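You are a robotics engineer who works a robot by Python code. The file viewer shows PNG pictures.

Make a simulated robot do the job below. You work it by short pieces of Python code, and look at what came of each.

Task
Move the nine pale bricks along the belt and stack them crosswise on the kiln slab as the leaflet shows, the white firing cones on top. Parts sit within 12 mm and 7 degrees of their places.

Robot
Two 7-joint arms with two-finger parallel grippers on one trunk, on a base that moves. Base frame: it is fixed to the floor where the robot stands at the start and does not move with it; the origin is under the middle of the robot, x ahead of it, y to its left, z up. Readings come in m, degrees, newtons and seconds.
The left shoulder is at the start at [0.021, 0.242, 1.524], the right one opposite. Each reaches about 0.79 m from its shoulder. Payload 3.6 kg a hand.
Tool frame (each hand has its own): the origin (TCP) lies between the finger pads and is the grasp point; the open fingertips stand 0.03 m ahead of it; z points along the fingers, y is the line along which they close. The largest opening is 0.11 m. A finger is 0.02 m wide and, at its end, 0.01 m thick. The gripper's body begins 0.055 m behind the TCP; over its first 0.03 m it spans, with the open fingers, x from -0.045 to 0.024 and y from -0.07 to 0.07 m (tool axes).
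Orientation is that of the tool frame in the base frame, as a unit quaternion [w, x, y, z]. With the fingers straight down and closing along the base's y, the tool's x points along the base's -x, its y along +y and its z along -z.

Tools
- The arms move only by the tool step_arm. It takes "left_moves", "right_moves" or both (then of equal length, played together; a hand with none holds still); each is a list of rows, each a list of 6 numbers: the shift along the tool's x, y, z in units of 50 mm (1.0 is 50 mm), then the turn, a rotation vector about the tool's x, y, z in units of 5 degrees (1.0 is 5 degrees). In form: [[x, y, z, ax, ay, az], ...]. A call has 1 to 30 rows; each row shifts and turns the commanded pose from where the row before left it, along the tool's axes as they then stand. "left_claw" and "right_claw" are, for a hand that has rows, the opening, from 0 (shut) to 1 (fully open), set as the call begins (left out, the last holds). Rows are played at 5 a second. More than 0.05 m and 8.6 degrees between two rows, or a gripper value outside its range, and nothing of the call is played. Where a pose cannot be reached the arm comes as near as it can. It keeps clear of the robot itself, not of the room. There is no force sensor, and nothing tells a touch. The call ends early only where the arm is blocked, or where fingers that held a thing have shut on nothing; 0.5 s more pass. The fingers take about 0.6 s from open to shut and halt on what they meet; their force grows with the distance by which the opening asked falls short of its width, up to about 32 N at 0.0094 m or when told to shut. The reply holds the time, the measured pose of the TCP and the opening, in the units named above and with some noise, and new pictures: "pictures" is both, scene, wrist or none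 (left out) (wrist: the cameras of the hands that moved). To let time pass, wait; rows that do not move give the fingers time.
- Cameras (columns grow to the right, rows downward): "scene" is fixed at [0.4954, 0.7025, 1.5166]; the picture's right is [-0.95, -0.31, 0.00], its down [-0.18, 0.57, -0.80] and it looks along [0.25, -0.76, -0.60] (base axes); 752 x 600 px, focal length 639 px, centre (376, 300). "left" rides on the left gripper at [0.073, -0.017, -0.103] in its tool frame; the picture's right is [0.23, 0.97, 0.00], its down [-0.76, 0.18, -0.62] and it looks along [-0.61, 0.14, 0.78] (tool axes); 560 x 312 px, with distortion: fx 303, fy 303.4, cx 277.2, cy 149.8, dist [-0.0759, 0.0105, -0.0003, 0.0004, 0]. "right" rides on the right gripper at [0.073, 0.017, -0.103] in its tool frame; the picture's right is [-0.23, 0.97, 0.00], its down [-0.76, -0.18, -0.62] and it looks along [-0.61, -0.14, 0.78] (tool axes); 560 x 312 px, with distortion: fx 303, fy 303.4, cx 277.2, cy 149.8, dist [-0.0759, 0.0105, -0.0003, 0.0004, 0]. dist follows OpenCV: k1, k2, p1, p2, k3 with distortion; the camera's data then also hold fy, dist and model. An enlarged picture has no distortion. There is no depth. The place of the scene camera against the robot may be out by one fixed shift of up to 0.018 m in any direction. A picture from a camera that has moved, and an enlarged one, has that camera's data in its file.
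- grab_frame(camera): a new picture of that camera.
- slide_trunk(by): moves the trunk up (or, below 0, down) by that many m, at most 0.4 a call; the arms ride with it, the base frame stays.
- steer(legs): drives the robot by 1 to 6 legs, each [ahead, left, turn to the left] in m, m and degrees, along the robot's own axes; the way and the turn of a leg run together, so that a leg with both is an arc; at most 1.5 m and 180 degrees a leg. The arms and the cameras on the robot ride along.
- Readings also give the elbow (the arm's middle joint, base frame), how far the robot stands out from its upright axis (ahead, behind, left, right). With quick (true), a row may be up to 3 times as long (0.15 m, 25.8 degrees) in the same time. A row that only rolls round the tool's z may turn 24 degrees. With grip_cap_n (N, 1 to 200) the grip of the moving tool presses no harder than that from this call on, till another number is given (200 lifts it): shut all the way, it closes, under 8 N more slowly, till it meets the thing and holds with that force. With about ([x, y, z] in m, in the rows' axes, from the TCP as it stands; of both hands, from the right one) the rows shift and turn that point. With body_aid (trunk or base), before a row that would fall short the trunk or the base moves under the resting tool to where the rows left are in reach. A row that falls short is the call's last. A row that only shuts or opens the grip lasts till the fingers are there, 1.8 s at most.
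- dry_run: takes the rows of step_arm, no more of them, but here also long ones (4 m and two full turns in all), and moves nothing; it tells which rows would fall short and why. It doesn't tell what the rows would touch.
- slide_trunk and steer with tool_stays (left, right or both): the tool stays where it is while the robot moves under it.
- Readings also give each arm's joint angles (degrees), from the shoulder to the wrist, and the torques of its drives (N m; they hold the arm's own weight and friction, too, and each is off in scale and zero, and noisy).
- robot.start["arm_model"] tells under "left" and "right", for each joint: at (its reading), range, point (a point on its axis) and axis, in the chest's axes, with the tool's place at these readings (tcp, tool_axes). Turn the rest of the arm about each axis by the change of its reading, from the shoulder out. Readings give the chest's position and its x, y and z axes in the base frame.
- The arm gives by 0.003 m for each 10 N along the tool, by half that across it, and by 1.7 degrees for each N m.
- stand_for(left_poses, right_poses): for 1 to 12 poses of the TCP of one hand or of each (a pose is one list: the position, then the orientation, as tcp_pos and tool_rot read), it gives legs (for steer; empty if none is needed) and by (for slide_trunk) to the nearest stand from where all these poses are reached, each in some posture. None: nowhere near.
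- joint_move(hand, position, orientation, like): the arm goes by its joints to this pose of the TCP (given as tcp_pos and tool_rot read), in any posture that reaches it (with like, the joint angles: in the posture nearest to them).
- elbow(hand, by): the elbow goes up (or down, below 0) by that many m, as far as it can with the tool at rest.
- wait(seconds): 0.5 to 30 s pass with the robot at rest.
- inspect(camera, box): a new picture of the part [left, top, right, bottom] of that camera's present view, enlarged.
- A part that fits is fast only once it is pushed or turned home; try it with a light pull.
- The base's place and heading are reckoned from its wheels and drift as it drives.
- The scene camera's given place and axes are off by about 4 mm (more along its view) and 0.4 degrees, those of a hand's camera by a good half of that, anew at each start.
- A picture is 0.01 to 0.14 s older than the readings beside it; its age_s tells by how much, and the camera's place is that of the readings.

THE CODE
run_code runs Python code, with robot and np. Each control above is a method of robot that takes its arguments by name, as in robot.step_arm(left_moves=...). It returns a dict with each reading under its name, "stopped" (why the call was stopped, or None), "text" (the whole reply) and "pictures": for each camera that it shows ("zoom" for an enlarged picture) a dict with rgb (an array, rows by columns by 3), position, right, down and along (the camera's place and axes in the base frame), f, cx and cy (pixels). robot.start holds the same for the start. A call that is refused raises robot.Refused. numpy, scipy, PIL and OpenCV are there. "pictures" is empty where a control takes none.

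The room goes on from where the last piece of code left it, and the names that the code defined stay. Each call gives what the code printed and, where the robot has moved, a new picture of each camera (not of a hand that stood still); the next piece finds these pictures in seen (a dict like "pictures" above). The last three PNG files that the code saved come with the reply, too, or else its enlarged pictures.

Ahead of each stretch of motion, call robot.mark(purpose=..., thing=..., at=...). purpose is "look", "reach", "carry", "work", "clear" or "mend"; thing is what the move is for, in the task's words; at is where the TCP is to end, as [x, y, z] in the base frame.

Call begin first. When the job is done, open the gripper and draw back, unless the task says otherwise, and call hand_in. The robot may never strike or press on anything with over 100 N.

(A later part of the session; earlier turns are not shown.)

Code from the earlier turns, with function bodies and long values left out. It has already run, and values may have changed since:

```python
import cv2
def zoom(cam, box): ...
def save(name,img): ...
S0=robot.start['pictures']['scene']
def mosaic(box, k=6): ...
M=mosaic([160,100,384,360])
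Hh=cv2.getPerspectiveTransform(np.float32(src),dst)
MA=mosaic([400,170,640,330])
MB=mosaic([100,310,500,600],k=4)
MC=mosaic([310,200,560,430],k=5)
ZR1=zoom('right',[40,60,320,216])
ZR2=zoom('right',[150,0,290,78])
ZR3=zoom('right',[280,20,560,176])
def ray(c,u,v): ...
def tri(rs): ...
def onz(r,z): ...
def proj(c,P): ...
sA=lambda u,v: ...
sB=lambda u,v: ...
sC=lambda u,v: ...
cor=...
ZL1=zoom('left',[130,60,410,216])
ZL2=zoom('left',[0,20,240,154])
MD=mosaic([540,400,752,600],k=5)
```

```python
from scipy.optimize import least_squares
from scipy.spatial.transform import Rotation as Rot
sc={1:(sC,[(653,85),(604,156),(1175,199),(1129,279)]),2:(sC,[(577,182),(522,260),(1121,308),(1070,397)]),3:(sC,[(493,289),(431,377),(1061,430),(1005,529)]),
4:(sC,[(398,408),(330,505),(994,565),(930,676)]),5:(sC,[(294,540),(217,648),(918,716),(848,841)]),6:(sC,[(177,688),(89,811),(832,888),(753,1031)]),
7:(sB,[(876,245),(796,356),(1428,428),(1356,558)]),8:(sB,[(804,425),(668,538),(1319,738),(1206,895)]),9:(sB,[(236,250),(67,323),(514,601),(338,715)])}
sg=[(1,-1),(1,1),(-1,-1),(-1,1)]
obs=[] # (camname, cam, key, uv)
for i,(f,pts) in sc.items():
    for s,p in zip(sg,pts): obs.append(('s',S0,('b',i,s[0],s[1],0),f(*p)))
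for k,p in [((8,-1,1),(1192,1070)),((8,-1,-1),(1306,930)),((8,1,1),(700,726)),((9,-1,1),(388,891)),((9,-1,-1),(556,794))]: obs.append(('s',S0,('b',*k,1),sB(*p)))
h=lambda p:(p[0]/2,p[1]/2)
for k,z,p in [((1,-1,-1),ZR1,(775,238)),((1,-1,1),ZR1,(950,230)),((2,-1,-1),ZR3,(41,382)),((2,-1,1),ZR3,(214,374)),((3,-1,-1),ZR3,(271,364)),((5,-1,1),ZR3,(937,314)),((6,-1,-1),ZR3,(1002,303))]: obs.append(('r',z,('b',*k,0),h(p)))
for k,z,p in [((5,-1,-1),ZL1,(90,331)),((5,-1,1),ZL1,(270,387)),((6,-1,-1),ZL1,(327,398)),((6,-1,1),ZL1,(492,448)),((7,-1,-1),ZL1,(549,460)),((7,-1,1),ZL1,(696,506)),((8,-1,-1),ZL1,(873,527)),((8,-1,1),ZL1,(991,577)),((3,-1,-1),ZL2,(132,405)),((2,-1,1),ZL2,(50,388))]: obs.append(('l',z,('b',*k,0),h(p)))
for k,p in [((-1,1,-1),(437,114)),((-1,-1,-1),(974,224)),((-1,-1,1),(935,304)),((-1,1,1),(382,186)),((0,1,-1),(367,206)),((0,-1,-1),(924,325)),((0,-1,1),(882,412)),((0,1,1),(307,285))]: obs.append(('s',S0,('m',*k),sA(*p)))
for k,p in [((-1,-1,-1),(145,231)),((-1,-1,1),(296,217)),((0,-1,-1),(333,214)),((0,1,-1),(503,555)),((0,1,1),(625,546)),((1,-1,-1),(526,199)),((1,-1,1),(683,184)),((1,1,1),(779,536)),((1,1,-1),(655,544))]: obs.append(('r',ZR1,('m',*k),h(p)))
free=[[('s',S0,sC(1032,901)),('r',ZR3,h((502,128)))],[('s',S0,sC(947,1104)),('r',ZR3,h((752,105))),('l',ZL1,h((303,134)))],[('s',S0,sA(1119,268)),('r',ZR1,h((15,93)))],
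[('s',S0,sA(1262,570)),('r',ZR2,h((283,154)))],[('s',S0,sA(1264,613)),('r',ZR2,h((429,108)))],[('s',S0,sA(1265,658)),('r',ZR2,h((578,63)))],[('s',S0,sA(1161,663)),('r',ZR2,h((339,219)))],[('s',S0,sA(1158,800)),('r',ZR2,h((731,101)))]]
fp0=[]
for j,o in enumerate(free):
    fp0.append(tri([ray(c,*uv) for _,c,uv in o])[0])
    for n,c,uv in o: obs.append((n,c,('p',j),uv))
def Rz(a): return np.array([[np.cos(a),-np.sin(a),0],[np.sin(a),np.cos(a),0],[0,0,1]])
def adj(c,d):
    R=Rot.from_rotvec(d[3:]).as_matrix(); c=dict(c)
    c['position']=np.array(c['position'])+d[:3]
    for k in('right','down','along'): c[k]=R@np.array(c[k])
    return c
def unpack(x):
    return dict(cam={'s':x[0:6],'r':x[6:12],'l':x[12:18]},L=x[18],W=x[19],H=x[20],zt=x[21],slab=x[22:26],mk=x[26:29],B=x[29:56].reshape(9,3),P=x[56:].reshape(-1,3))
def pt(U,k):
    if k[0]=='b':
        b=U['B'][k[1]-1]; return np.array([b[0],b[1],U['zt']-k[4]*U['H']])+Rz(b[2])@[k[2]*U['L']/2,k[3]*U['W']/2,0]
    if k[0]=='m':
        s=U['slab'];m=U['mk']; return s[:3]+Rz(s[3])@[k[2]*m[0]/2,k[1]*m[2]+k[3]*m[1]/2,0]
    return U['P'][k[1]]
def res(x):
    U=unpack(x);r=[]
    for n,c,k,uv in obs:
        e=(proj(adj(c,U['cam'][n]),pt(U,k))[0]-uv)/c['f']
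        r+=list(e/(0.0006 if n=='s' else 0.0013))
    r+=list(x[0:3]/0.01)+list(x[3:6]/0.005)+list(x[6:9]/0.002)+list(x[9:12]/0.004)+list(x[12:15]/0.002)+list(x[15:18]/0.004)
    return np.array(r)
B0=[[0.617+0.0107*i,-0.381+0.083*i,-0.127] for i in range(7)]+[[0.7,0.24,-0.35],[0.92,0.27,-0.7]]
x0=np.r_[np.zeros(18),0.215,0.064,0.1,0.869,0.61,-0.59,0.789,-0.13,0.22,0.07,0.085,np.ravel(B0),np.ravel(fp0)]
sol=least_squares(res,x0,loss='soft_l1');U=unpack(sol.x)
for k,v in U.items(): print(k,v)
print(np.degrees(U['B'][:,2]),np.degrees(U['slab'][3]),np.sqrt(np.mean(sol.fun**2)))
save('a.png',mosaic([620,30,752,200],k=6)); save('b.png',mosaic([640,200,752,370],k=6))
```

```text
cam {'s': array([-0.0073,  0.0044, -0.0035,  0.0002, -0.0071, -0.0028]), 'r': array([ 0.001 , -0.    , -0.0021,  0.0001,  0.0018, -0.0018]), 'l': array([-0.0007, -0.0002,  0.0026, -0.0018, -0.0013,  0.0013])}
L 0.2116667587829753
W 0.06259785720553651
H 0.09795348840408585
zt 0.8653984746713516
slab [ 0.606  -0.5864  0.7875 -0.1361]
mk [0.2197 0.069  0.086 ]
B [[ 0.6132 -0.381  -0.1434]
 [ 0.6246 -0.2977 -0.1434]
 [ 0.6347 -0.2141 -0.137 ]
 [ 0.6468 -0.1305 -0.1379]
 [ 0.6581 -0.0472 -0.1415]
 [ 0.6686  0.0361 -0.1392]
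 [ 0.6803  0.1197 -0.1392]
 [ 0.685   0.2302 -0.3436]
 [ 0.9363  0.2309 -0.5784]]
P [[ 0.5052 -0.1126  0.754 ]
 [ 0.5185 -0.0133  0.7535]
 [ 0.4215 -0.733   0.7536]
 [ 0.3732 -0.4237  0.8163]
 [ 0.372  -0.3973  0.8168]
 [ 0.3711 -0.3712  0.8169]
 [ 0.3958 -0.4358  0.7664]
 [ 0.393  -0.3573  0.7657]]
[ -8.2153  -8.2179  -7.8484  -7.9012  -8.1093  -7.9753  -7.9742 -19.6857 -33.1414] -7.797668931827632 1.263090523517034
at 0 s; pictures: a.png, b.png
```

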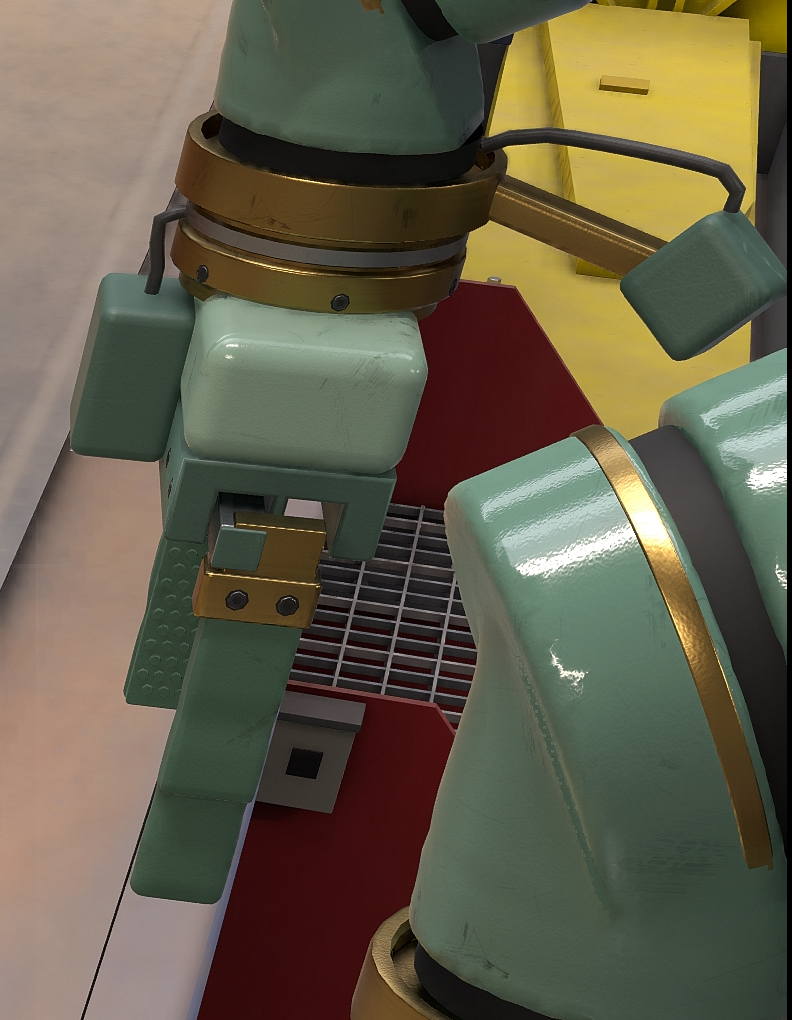

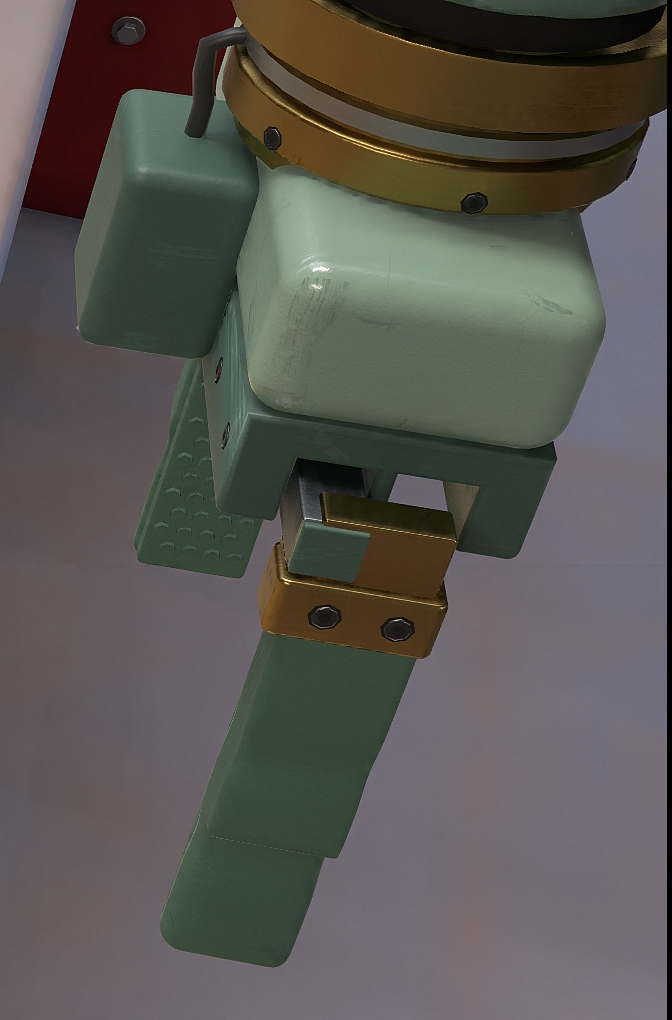

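```python
def q2R(q): return Rot.from_quat([q[1],q[2],q[3],q[0]]).as_matrix()
def R2q(R):
    q=Rot.from_matrix(R).as_quat(); return [float(q[3]),float(q[0]),float(q[1]),float(q[2])]
st=robot.start
Rr=q2R(st['right_tool_rot']);pr=np.array(st['right_tcp_pos'])
for p in [(428,180),(480,166),(520,175),(560,215),(610,262),(670,263),(750,345),(850,430),(960,535),(730,590),(560,370),(1000,537),(1115,620),(815,570)]:
    o,d=ray(ZR3,*h(p));o=Rr.T@(o-pr);d=Rr.T@d
    print(p,o+d*(0.01-o[0])/d[0])
D=np.diag([-1.,1,-1])
def RD(yaw): return Rz(np.radians(yaw))@D
def pose(p,yaw): return [float(v) for v in p]+R2q(RD(yaw))
B=U['B']
for i in range(9):
    for hand in('right','left'):
        r=robot.stand_for(**{hand+'_poses':[pose([B[i,0],B[i,1],0.855],np.degrees(B[i,2])),pose([B[i,0],B[i,1],1.0],np.degrees(B[i,2]))]})
        print(i+1,hand,r['text'])
```

```text
(428, 180) [0.01   0.0527 0.0236]
(480, 166) [0.01   0.0588 0.0243]
(520, 175) [0.01   0.0617 0.0199]
(560, 215) [0.01   0.0618 0.0088]
(610, 262) [ 0.01    0.0621 -0.0026]
(670, 263) [ 0.01    0.0666 -0.0049]
(750, 345) [ 0.01    0.066  -0.0203]
(850, 430) [ 0.01    0.0666 -0.0333]
(960, 535) [ 0.01    0.0664 -0.0458]
(730, 590) [ 0.01    0.0512 -0.0474]
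(560, 370) [ 0.01    0.0512 -0.0188]
(1000, 537) [ 0.01    0.0683 -0.0465]
(1115, 620) [ 0.01    0.0694 -0.0547]
(815, 570) [ 0.01    0.0569 -0.0468]
1 right legs: [[0.075, -0.075, 0.0]]
by: -0.4
1 left legs: [[0.15, -0.225, 0.0], [0.0, 0.0, -15.0]]
by: -0.4
2 right legs: [[0.075, -0.075, 0.0]]
by: -0.4
2 left legs: [[0.15, -0.15, 0.0], [0.0, 0.0, -15.0]]
by: -0.4
3 right legs: [[0.075, -0.075, 0.0]]
by: -0.4
3 left legs: [[0.15, -0.225, 0.0]]
by: -0.4
4 right legs: [[0.15, -0.075, 0.0], [0.0, 0.0, 15.0]]
by: -0.3
4 left legs: [[0.15, -0.15, 0.0]]
by: -0.4
5 right legs: [[0.15, -0.075, 0.0], [0.0, 0.0, 15.0]]
by: -0.3
5 left legs: [[0.075, -0.075, 0.0], [0.0, 0.0, -15.0]]
by: -0.4
6 right legs: [[0.15, -0.075, 0.0], [0.0, 0.0, 30.0]]
by: -0.3
6 left legs: [[0.075, -0.075, 0.0], [0.0, 0.0, -15.0]]
by: -0.4
7 right legs: [[0.0, 0.075, 0.0], [0.0, 0.0, 60.0]]
by: -0.3
7 left legs: [[0.075, -0.075, 0.0], [0.0, 0.0, -15.0]]
by: -0.4
8 right legs: [[0.225, 0.6, 0.0]]
by: -0.3
8 left legs: [[0.075, -0.075, 0.0], [0.0, 0.0, -15.0]]
by: -0.4
9 right legs: [[0.225, 0.6, 0.0], [0.0, 0.0, 30.0]]
by: -0.5
9 left legs: None
by: None
at 0 s; pictures: scene
```

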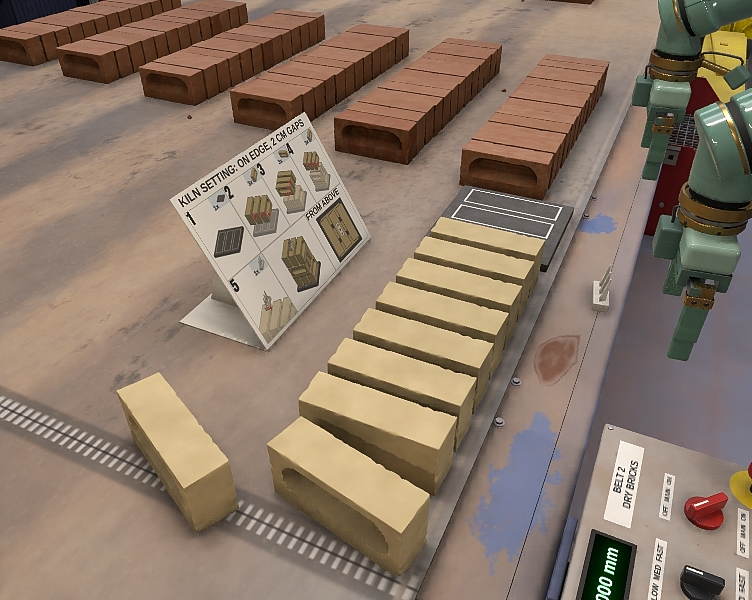

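```python
S=adj(S0,U['cam']['s']); L0=adj(robot.start['pictures']['left'],U['cam']['l'])
sD=lambda u,v:(540+u/5,400+v/5)
TH=np.radians(-7.9)
def uv(p): return Rz(-TH)@np.array(p,float)
def xy(p): return Rz(TH)@np.array(p,float)
for p in [sA(1440,590),sA(1315,960),sD(297,0),sD(160,570)]: print('edge',onz(ray(S,*p),0.748),uv(onz(ray(S,*p),0.748)))
for a,b in [(sD(353,137),(261,32)),(sD(260,645),(420,43)),(sD(487,727),(397,80)),(sD(403,203),(281,25))]:
    print('panel',tri([ray(S,*a),ray(L0,*b)]))
for a,b in [(sD(260,645),(397,80)),(sD(487,727),(420,43))]:
    print('panel',tri([ray(S,*a),ray(L0,*b)]))
zb=U['zt']-U['H']
for n,p in [('leaf bl',(267,350)),('leaf br',(371,238)),('leaf back',(180,322)),('red f',sA(356,90)),('red n',sA(858,185))]: print(n,uv(onz(ray(S,*p),zb)))
for z in (0.95,0.98,1.0,1.03): print(z,uv(onz(ray(S,170,199),z)),uv(onz(ray(S,304,112),z)))
for y in (-0.9,-0.75,-0.6,-0.45,-0.3):
    for x in (0.62,0.66,0.70,0.74,0.78):
        r=robot.stand_for(right_poses=[pose([x,y,0.9],-8)],left_poses=[pose([x,y+0.484,0.9],-8)])
        print(x,y,r['legs'],r['by'])
```

```text
edge [ 0.3013 -0.5392  0.748 ] [ 0.3725 -0.4927  0.748 ]
edge [ 0.3405 -0.3112  0.748 ] [ 0.3801 -0.2614  0.748 ]
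edge [ 0.3689 -0.1127  0.748 ] [ 0.3809 -0.061   0.748 ]
edge [0.3967 0.1229 0.748 ] [0.376  0.1763 0.748 ]
panel (array([0.3702, 0.0548, 0.8595]), [array([ 0.0001, -0.    ,  0.    ]), array([-0.0001,  0.    , -0.    ])])
panel (array([0.3636, 0.2257, 0.8547]), [array([-0.0226,  0.0066, -0.0014]), array([ 0.0226, -0.0066,  0.0014])])
panel (array([0.3606, 0.2257, 0.8726]), [array([ 0.021 , -0.0099,  0.0024]), array([-0.021 ,  0.0099, -0.0024])])
panel (array([0.3576, 0.0743, 0.8594]), [array([ 0.0006, -0.0003,  0.0001]), array([-0.0006,  0.0003, -0.0001])])
panel (array([0.3868, 0.223 , 0.8613]), [array([-0.0002,  0.0001, -0.    ]), array([ 0.0002, -0.0001,  0.    ])])
panel (array([0.3384, 0.2285, 0.8609]), [array([ 0.001 , -0.0003,  0.    ]), array([-0.001 ,  0.0003, -0.    ])])
leaf bl [0.9323 0.0848 0.7674]
leaf br [ 0.9318 -0.3338  0.7674]
leaf back [1.1236 0.0873 0.7674]
red f [ 0.8407 -0.6631  0.7674]
red n [ 0.6265 -0.6683  0.7674]
0.95 [ 1.2009 -0.0314  0.95  ] [ 1.2027 -0.5234  0.95  ]
0.98 [1.1575 0.0111 0.98  ] [ 1.1592 -0.4546  0.98  ]
1.0 [1.1286 0.0395 1.    ] [ 1.1302 -0.4088  1.    ]
1.03 [1.0852 0.0821 1.03  ] [ 1.0867 -0.34    1.03  ]
0.62 -0.9 [[0.075, -0.45, 0.0]] -0.5
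0.66 -0.9 [[0.075, -0.525, 0.0]] -0.5
0.7 -0.9 [[0.075, -0.6, 0.0]] -0.5
0.74 -0.9 [[0.075, -0.6, 0.0]] -0.5
0.78 -0.9 [[0.075, -0.675, 0.0]] -0.5
0.62 -0.75 [[0.15, -0.225, 0.0]] -0.4
0.66 -0.75 [[0.15, -0.225, 0.0]] -0.5
0.7 -0.75 [[0.15, -0.225, 0.0]] -0.5
0.74 -0.75 [[0.15, -0.225, 0.0]] -0.5
0.78 -0.75 [[0.075, -0.525, 0.0]] -0.5
0.62 -0.6 [[0.15, -0.15, 0.0]] -0.3
0.66 -0.6 [[0.15, -0.15, 0.0]] -0.4
0.7 -0.6 [[0.15, -0.15, 0.0]] -0.5
0.74 -0.6 [[0.15, -0.225, 0.0]] -0.5
0.78 -0.6 [[0.15, -0.225, 0.0]] -0.5
0.62 -0.45 [[0.075, -0.075, 0.0]] -0.4
0.66 -0.45 [[0.15, -0.15, 0.0]] -0.3
0.7 -0.45 [[0.15, -0.15, 0.0]] -0.4
0.74 -0.45 [[0.15, -0.15, 0.0]] -0.5
0.78 -0.45 [[0.15, -0.225, 0.0]] -0.5
0.62 -0.3 [] -0.6
0.66 -0.3 [[0.15, -0.075, 0.0]] -0.3
0.7 -0.3 [[0.15, -0.15, 0.0]] -0.4
0.74 -0.3 [[0.15, -0.15, 0.0]] -0.5
0.78 -0.3 [[0.15, -0.15, 0.0]] -0.5
at 0 s; pictures: scene
```

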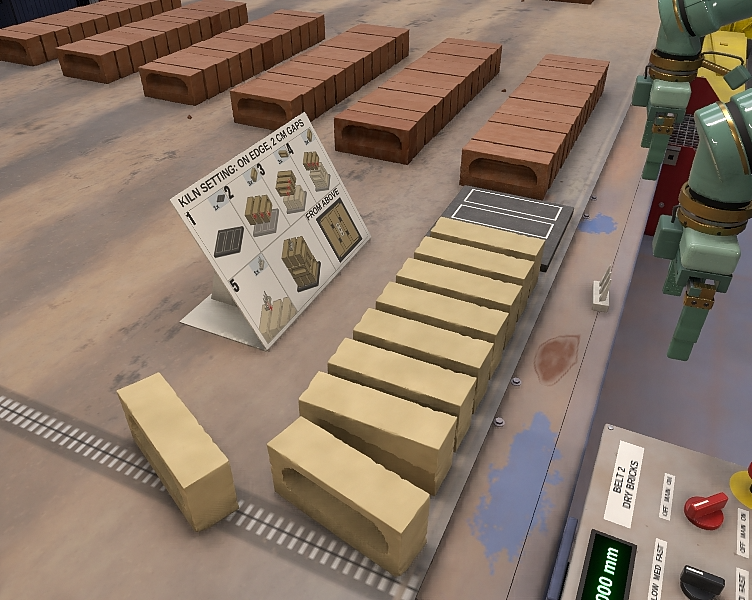

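```python
AM=robot.start['arm_model']
def fk(hand,q,full=False):
    m=AM[hand];R=np.eye(3);t=np.zeros(3);pts=[];axs=[]
    for i in range(7):
        a=np.array(m['axis'][i]);a=a/np.linalg.norm(a);p=np.array(m['point'][i])
        pts.append(R@p+t);axs.append(R@a)
        th=np.radians(q[i]-m['at'][i]);K=np.array([[0,-a[2],a[1]],[a[2],0,-a[0]],[-a[1],a[0],0]])
        Ri=np.eye(3)+np.sin(th)*K+(1-np.cos(th))*K@K
        t=t+R@(p-Ri@p);R=R@Ri
    P=R@np.array(m['tcp'])+t;RT=R@np.array(m['tool_axes']).T
    return (P,RT,np.array(pts),np.array(axs)) if full else (P,RT)
for q4 in (2,10,20,30,40,50,60,90,120,144):
    q=list(AM['right']['at']);q[3]=q4;P,RT,pts,axs=fk('right',q,True);print(q4,np.linalg.norm(pts[5]-pts[1]),np.linalg.norm(P-pts[5]))
import time
def probe(x,y,hd,by=-0.3,r=0.555):
    out={}
    for hand,s in(('right',-1),('left',1)):
        ps=[]
        for a in (-10,40,85):
            p=np.array([x,y,0])+Rz(np.radians(hd))@(np.array([0.021,s*0.242,1.524+by-0.19-0.1])+r*np.array([np.cos(np.radians(a)),s*np.sin(np.radians(a)),0]))
            ps.append(pose(p,hd+s*a))
        out[hand+'_poses']=ps
    r=robot.stand_for(**out);return r['legs'],r['by']
t=time.time()
for x,y,hd in [(0,0,0),(0.075,-0.15,0),(0.15,-0.075,0),(0.15,-0.075,15),(0.15,-0.075,30),(0.15,-0.075,45),(0.15,-0.075,60),(0.15,-0.15,30),(0.15,-0.15,45),(0.15,-0.15,60),(0.15,0,0),(0.15,-0.3,0)]:
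    print(x,y,hd,probe(x,y,hd),time.time()-t)
```

```text
2 0.6008660271973287 0.19000286839940075
10 0.6027466708985989 0.19000286839940075
20 0.6009747569789834 0.19000286839940073
30 0.5946363260261305 0.19000286839940078
40 0.5837798533265649 0.1900028683994008
50 0.5684883917728918 0.19000286839940073
60 0.5488789795763087 0.19000286839940078
90 0.4658044458355342 0.19000286839940073
120 0.35113516844148374 0.19000286839940078
144 0.24198254830604413 0.19000286839940073
0 0 0 ([], -0.4) 0.45334339141845703
0.075 -0.15 0 ([[0.15, -0.15, 0.0]], -0.3) 0.884817361831665
0.15 -0.075 0 ([[0.15, -0.075, 0.0]], -0.3) 1.307352066040039
0.15 -0.075 15 ([[0.15, -0.075, 0.0], [0.0, 0.0, 15.0]], -0.3) 1.9522068500518799
0.15 -0.075 30 ([[0.15, -0.075, 0.0], [0.0, 0.0, 30.0]], -0.3) 2.337883710861206
0.15 -0.075 45 (None, None) 2.737856388092041
0.15 -0.075 60 ([[0.15, -0.075, 0.0], [0.0, 0.0, 60.0]], -0.3) 3.1756772994995117
0.15 -0.15 30 ([[0.15, -0.15, 0.0], [0.0, 0.0, 30.0]], -0.4) 3.5687034130096436
0.15 -0.15 45 (None, None) 3.963350534439087
0.15 -0.15 60 ([[0.15, -0.15, 0.0], [0.0, 0.0, 60.0]], -0.4) 4.424178123474121
0.15 0 0 (None, None) 4.854708671569824
0.15 -0.3 0 ([[0.075, -0.3, 0.0]], -0.5) 5.272003650665283
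at 0 s; pictures: scene
```

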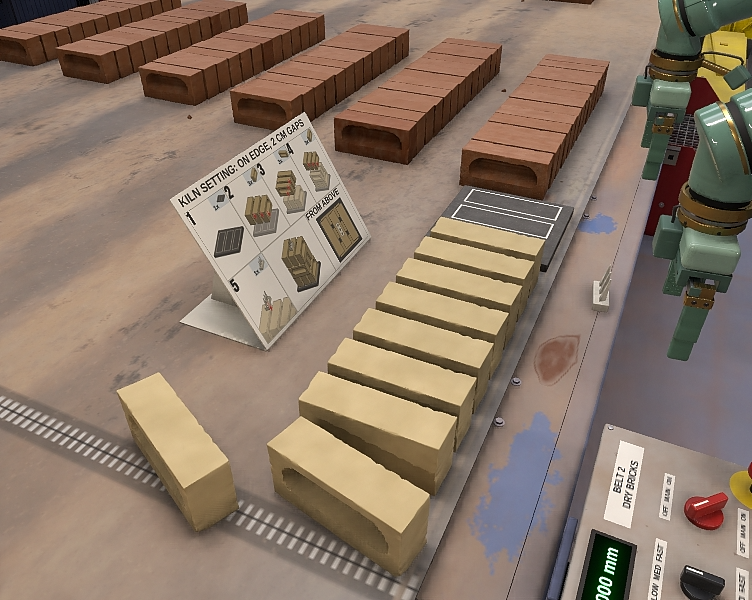

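```python
def one_row(p0,R0,p1,R1):
    return list(R0.T@(np.array(p1)-p0)/0.05)+list(np.degrees(Rot.from_matrix(R0.T@R1).as_rotvec())/5)
for z in (0.86,1.1):
  for x in (0.55,0.58,0.6,0.62,0.66,0.7,0.75,0.8,0.85,0.9):
    r=robot.dry_run(right_moves=[[float(v) for v in one_row(pr,Rr,[x,-0.243,z],RD(0))]])
    print(x,z,r['text'])
print(r.keys())
```

```text
0.55 0.86 right hand would fall short: row 1 (row 1: the arm is stretched; short by 0.116 m and 0.0 degrees; the last pose is in reach with the trunk moved by -0.25 m; with body_aid the robot looks for a place from which the rows are in reach)
0.58 0.86 right hand would fall short: row 1 (row 1: the arm is stretched; short by 0.14 m and 0.0 degrees; the last pose is in reach with the trunk moved by -0.3 m; with body_aid the robot looks for a place from which the rows are in reach)
0.6 0.86 right hand would fall short: row 1 (row 1: the arm is stretched; short by 0.153 m and 0.0 degrees; the last pose is in reach with the trunk moved by -0.35 m; with body_aid the robot looks for a place from which the rows are in reach)
0.62 0.86 right hand would fall short: row 1 (row 1: the arm is stretched; short by 0.169 m and 0.0 degrees; the last pose is in reach with the trunk moved by -0.35 m; with body_aid the robot looks for a place from which the rows are in reach)
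0.66 0.86 right hand would fall short: row 1 (row 1: the arm is stretched; short by 0.2 m and 0.0 degrees; the last pose is in reach with the trunk moved by -0.45 m; with body_aid the robot looks for a place from which the rows are in reach)
0.7 0.86 right hand would fall short: row 1 (row 1: the arm is stretched; short by 0.232 m and 0.0 degrees; the last pose is in reach with the trunk moved by -0.55 m; with body_aid the robot looks for a place from which the rows are in reach)
0.75 0.86 right hand would fall short: row 1 (row 1: the arm is stretched; short by 0.274 m and 0.0 degrees; the last pose is in reach with the trunk moved by -0.55 m; with body_aid the robot looks for a place from which the rows are in reach)
0.8 0.86 right hand would fall short: row 1 (row 1: the arm is stretched; short by 0.317 m and 0.0 degrees; no clear posture reaches the last pose from here; it does with the base 0.3 m ahead and 0.0 to the left and the trunk moved by -0.3; with body_aid the robot looks for a place from which the rows are in reach)
0.85 0.86 right hand would fall short: row 1 (row 1: the arm is stretched; short by 0.356 m and 0.0 degrees; no clear posture reaches the last pose from here; it does with the base 0.3 m ahead and 0.0 to the left and the trunk moved by -0.3; with body_aid the robot looks for a place from which the rows are in reach)
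0.9 0.86 right hand would fall short: row 1 (row 1: the arm is stretched; short by 0.4 m and 0.0 degrees; no clear posture reaches the last pose from here; it does with the base 0.45 m ahead and 0.0 to the left and the trunk moved by -0.15; with body_aid the robot looks for a place from which the rows are in reach)
0.55 1.1 every row is in reach
0.58 1.1 right hand would fall short: row 1 (row 1: the arm is stretched; short by 0.008 m and 0.0 degrees; the last pose is in reach with the trunk moved by -0.15 m; with body_aid the robot looks for a place from which the rows are in reach)
0.6 1.1 right hand would fall short: row 1 (row 1: the arm is stretched; short by 0.027 m and 0.0 degrees; the last pose is in reach with the trunk moved by -0.1 m; with body_aid the robot looks for a place from which the rows are in reach)
0.62 1.1 right hand would fall short: row 1 (row 1: the arm is stretched; short by 0.049 m and 0.0 degrees; the last pose is in reach with the trunk moved by -0.15 m; with body_aid the robot looks for a place from which the rows are in reach)
0.66 1.1 right hand would fall short: row 1 (row 1: the arm is stretched; short by 0.087 m and 0.0 degrees; the last pose is in reach with the trunk moved by -0.3 m; with body_aid the robot looks for a place from which the rows are in reach)
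0.7 1.1 right hand would fall short: row 1 (row 1: the arm is stretched; short by 0.127 m and 0.0 degrees; no clear posture reaches the last pose from here; it does with the base 0.1 m ahead and 0.0 to the left and the trunk moved by -0.3; with body_aid the robot looks for a place from which the rows are in reach)
0.75 1.1 right hand would fall short: row 1 (row 1: the arm is stretched; short by 0.177 m and 0.0 degrees; no clear posture reaches the last pose from here; it does with the base 0.2 m ahead and 0.0 to the left and the trunk moved by -0.15; with body_aid the robot looks for a place from which the rows are in reach)
0.8 1.1 right hand would fall short: row 1 (row 1: the arm is stretched; short by 0.227 m and 0.0 degrees; no clear posture reaches the last pose from here; it does with the base 0.2 m ahead and 0.0 to the left and the trunk moved by -0.3; with body_aid the robot looks for a place from which the rows are in reach)
0.85 1.1 right hand would fall short: row 1 (row 1: the arm is stretched; short by 0.277 m and 0.0 degrees; no clear posture reaches the last pose from here; it does with the base 0.3 m ahead and 0.0 to the left and the trunk moved by -0.15; with body_aid the robot looks for a place from which the rows are in reach)
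0.9 1.1 right hand would fall short: row 1 (row 1: the arm is stretched; short by 0.326 m and 0.0 degrees; no clear posture reaches the last pose from here; it does with the base 0.3 m ahead and 0.0 to the left and the trunk moved by -0.3; with body_aid the robot looks for a place from which the rows are in reach)
dict_keys(['stopped', 'text', 'right hand would fall short', 'pictures'])
at 0 s; pictures: scene
```

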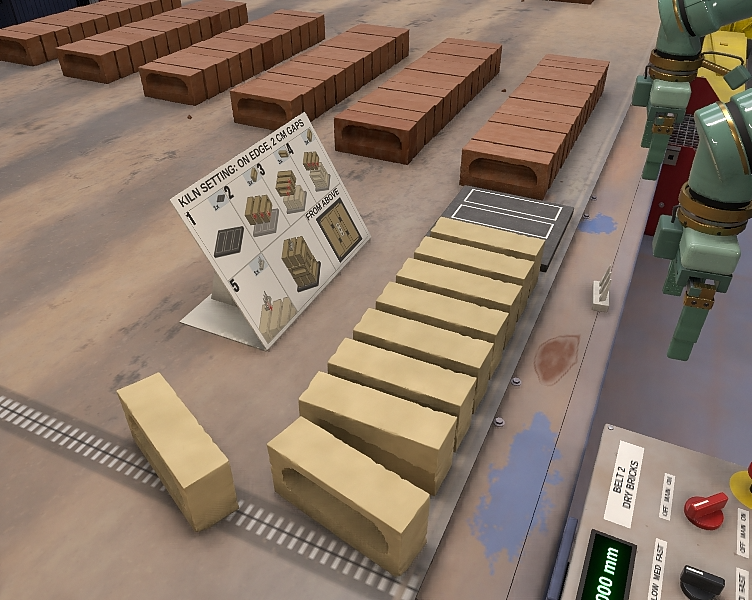

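```python
robot.mark(purpose='reach',thing='first pale brick',at=[0.613,-0.381,0.863])
r=robot.slide_trunk(by=-0.27,tool_stays='both');print(r['text']);last=r
```

```text
clock: 0.8
left_tcp_pos: [0.3423, 0.0659, 1.0848]
left_tool_rot: [0.0, 0.0, 1.0, 0.0]
left_width: 0.1099
left_joint angles: [9.5, -3.7, -29.5, 98.4, 54.4, -138.6, 83.1]
left_joint torques: [7.77, -4.3, 0.06, 4.73, 0.04, 0.04, 0.01]
left_elbow: [0.096, 0.2088, 1.2102]
left hand out of reach, approached as far as the arm can: row 1
right_tcp_pos: [0.3712, -0.2978, 1.1183]
right_tool_rot: [0.001, -0.001, 1.0, -0.001]
right_width: 0.11
right_joint angles: [30.8, 52.3, -51.9, 105.9, 87.8, -104.0, 75.5]
right_joint torques: [8.16, 6.08, 5.49, 2.98, -0.07, 0.1, 0.01]
right_elbow: [0.1418, -0.4741, 1.3439]
trunk travel left (down, up): [-0.626, 0.137]
robot x, y, heading: [-0.0012, -0.004, 0.1]
stands out: [0.423, 0.27, 0.3, 0.552]
chest position: [0.0019, -0.0013, 1.5148]
chest axes: [[1.0, 0.0, -0.0046], [0.0, 1.0, 0.0002], [0.0046, -0.0002, 1.0]]
at 1 s; pictures: scene
```

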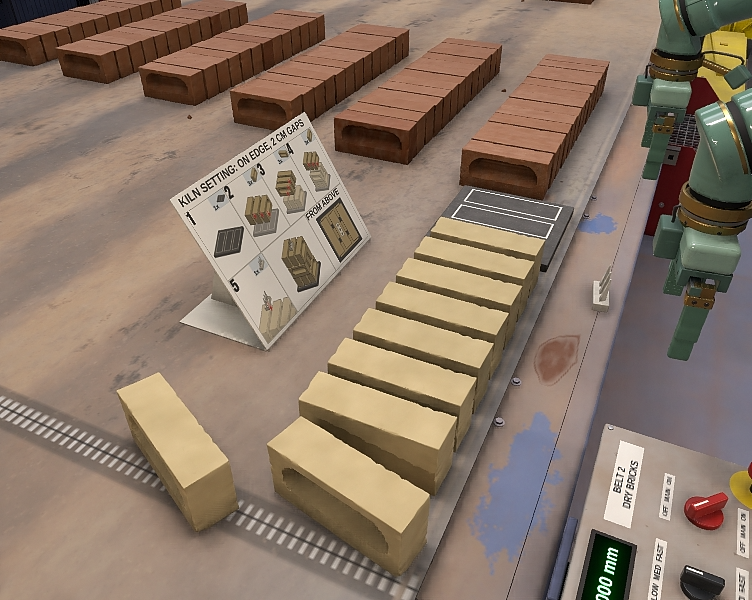

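```python
from scipy.spatial.transform import Slerp
def meas(hand,r=None):
    r=r or last; return np.array(r[hand+'_tcp_pos']),q2R(r[hand+'_tool_rot'])
def rows_from(poses):
    return [[float(v) for v in one_row(poses[i][0],poses[i][1],poses[i+1][0],poses[i+1][1])] for i in range(len(poses)-1)]
def line(a,b,n,ease=True):
    rv=Rot.from_matrix(a[1].T@b[1]).as_rotvec();out=[]
    for i in range(n+1):
        s=i/n
        if ease: s=0.5-0.5*np.cos(np.pi*s)
        out.append((a[0]+(np.array(b[0])-a[0])*s,a[1]@Rot.from_rotvec(rv*s).as_matrix()))
    return out
for tgt,yaw in [((0.34,0.27,1.2),0),((0.34,0.27,1.3),0),((0.36,0.30,1.3),0),((0.36,0.30,1.33),-20),((0.33,0.34,1.33),0)]:
    rw=rows_from(line(meas('left'),(tgt,RD(yaw)),14))
    print(tgt,robot.dry_run(left_moves=rw)['text'])
def chest(r=None):
    r=r or last; return np.array(r['chest position']),np.array(r['chest axes']).T
def ik(hand,p,R,q0,ch,w=1e-3,elb=None):
    pc=ch[1].T@(np.array(p)-ch[0]);Rc=ch[1].T@R;rg=np.array(AM[hand]['range'])
    q0=np.clip(np.array(q0,float),rg[:,0]+.01,rg[:,1]-.01)
    def f(q):
        P,RT,pts,_=fk(hand,q,True)
        e=[] if elb is None else [((ch[1]@pts[3]+ch[0])[2]-elb)*10]
        return np.r_[(P-pc)*100,Rot.from_matrix(RT@Rc.T).as_rotvec()*30,(q-q0)*w,e]
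    s=least_squares(f,q0,bounds=(rg[:,0],rg[:,1]))
    P,RT,pts,_=fk(hand,s.x,True)
    return s.x,np.linalg.norm(P-pc),(ch[1]@pts[3]+ch[0])
q=last['left_joint angles']
for p,R in line(meas('left'),((0.36,0.30,1.3),RD(0)),7):
    q,e,el=ik('left',p,R,q,chest());print(q.round(0),round(e,4),el)
```

```text
(0.34, 0.27, 1.2) every row is in reach
(0.34, 0.27, 1.3) every row is in reach
(0.36, 0.3, 1.3) every row is in reach
(0.36, 0.3, 1.33) every row is in reach
(0.33, 0.34, 1.33) every row is in reach
[  10.   -4.  -29.   98.   54. -138.   83.] 0.0 [0.0972 0.2069 1.2127]
[   9.   -4.  -27.  101.   57. -143.   83.] 0.0 [0.094  0.2052 1.2121]
[   7.   -9.  -17.  107.   61. -158.   83.] 0.0 [0.0845 0.1825 1.2136]
[   7.  -23.    0.  115.   48. -164.   63.] 0.0072 [0.0852 0.1187 1.2334]
[  11.  -23.    9.  119.   45. -164.   52.] 0.0327 [0.1046 0.1227 1.2368]
[  19.  -23.   19.  119.   39. -164.   40.] 0.0535 [0.1433 0.1273 1.2494]
[  33.  -23.   32.  114.   29. -164.   26.] 0.0675 [0.2011 0.1328 1.2819]
[  44.  -23.   42.  111.   21. -164.   16.] 0.0729 [0.2398 0.1365 1.3157]
at 1 s; pictures: scene
```

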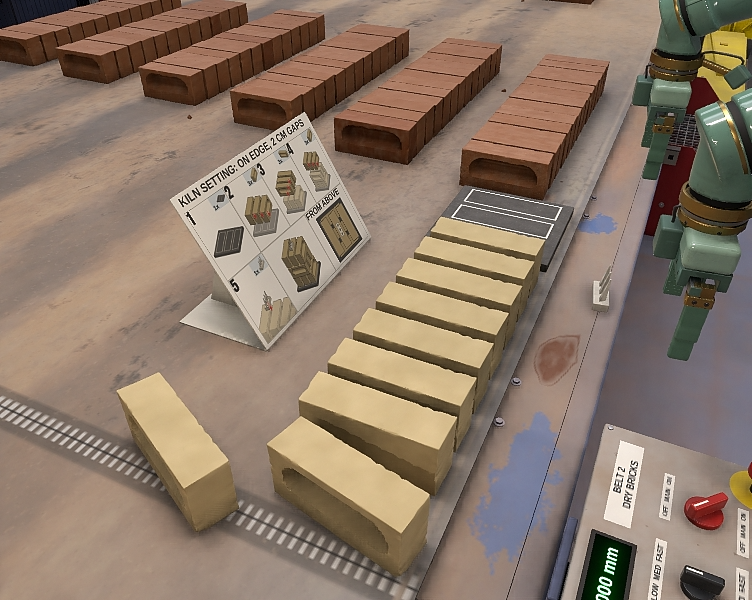

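```python
CMD={}
def show(r,hands=('right','left')):
    print('t',r['clock'],'stopped',r['stopped'],'base',r['robot x, y, heading'],'chest',r['chest position'],r['chest axes'][0])
    for hnd in hands:
        p,R=meas(hnd,r);e=Rot.from_matrix(R@D).as_euler('ZYX',degrees=True)
        print(hnd,p,'ypr',e.round(2),'w',r[hnd+'_width'],'q',r[hnd+'_joint angles'],'tq',r[hnd+'_joint torques'],'el',r[hnd+'_elbow'])
    for l in r['text'].split('\n'):
        if not l.startswith(('clock','left_','right_','trunk travel','robot x','stands out','chest')): print('  >>',l)
lw=rows_from(line(meas('left'),((0.36,0.27,1.32),RD(0)),14))
rw=rows_from(line(meas('right'),((0.27,-0.476,1.29),RD(-38)),14))
t=robot.dry_run(left_moves=lw,right_moves=rw)['text'];print(t)
if 'every row' in t:
    last=robot.step_arm(left_moves=lw,right_moves=rw,right_claw=0.075/0.11);show(last)
```

```text
every row is in reach
t 5.0 stopped None base [-0.0012, -0.004, 0.1] chest [0.0013, -0.0006, 1.513] [1.0, 0.0, -0.0046]
right [ 0.2678 -0.4755  1.2891] ypr [-38.17  -0.22   0.07] w 0.075 q [28.1, 106.7, -45.6, 122.5, 116.9, -80.6, 82.7] tq [3.87, 11.8, 5.77, -0.63, 0.09, 0.04, 0.07] el [0.0042, -0.5453, 1.5831]
left [0.3608 0.2697 1.3203] ypr [0. 0. 0.] w 0.1099 q [70.0, 60.5, -66.5, 122.6, 128.1, -124.4, 103.1] tq [10.98, 2.04, 5.42, -0.47, 0.13, -0.09, 0.13] el [0.1909, 0.4967, 1.4616]
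  >> left joints allow a turn about the tool's z of: [300.0, -80.0]
  >> right joints allow a turn about the tool's z of: [140.0, -260.0]
at 5 s; pictures: scene, right, left
```

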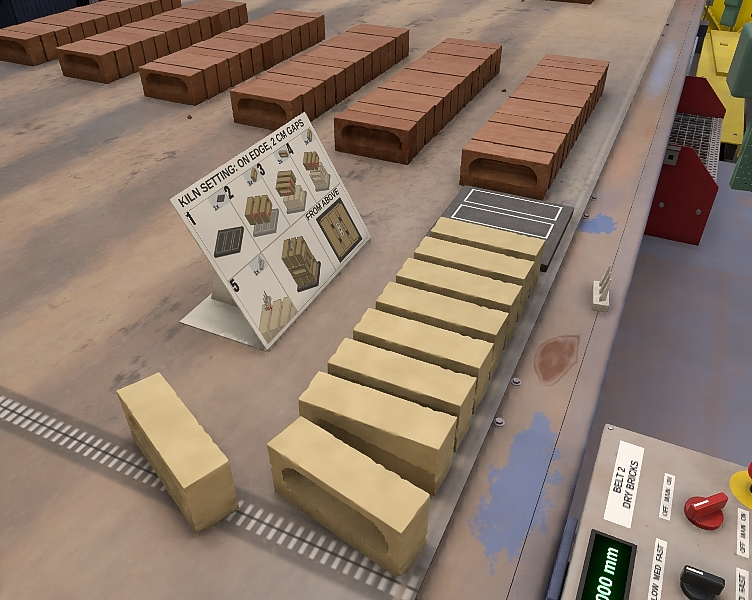

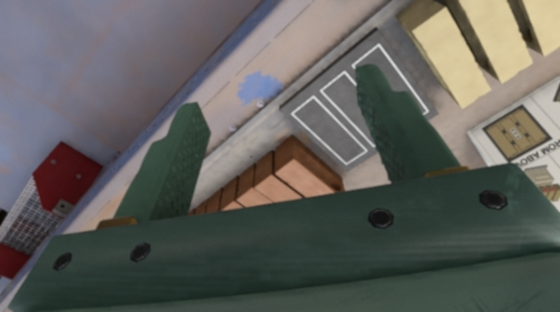

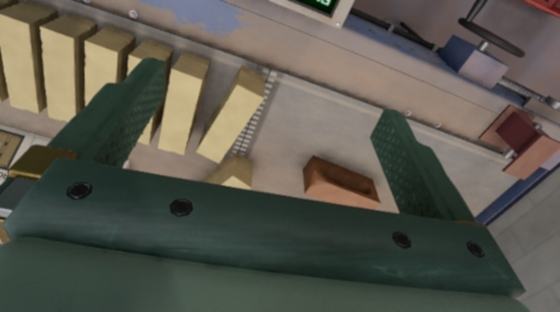

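```python
def up2(z): return cv2.resize(z['rgb'],None,fx=2,fy=2,interpolation=cv2.INTER_CUBIC)
SEEN1=dict(seen)
ZR4=zoom('right',[260,0,560,170]);ZL3=zoom('left',[0,10,310,185]);ZL4=zoom('left',[280,0,560,210])
save('a.png',up2(ZR4));save('b.png',up2(ZL3));save('c.png',up2(ZL4))
last=robot.slide_trunk(by=-0.26);show(last)
```

```text
t 8.8 stopped None base [-0.0012, -0.004, 0.1] chest [0.0338, -0.0, 1.2536] [0.9956, 0.0, -0.0939]
right [ 0.2688 -0.4762  1.0306] ypr [-38.17  -0.15  -0.07] w 0.075 q [13.1, 123.8, -40.9, 127.5, 118.0, -54.6, 69.9] tq [3.36, 11.99, 4.29, -1.71, -0.04, 0.03, 0.07] el [0.055, -0.5102, 1.4121]
left [0.3591 0.2706 1.0601] ypr [0. 0. 0.] w 0.1099 q [87.5, 66.2, -81.2, 130.0, 126.2, -114.1, 101.3] tq [9.1, 0.2, 5.54, -1.2, 0.01, -0.05, 0.02] el [0.206, 0.5166, 1.2364]
at 9 s; pictures: scene, right, left, a.png, b.png, c.png
```

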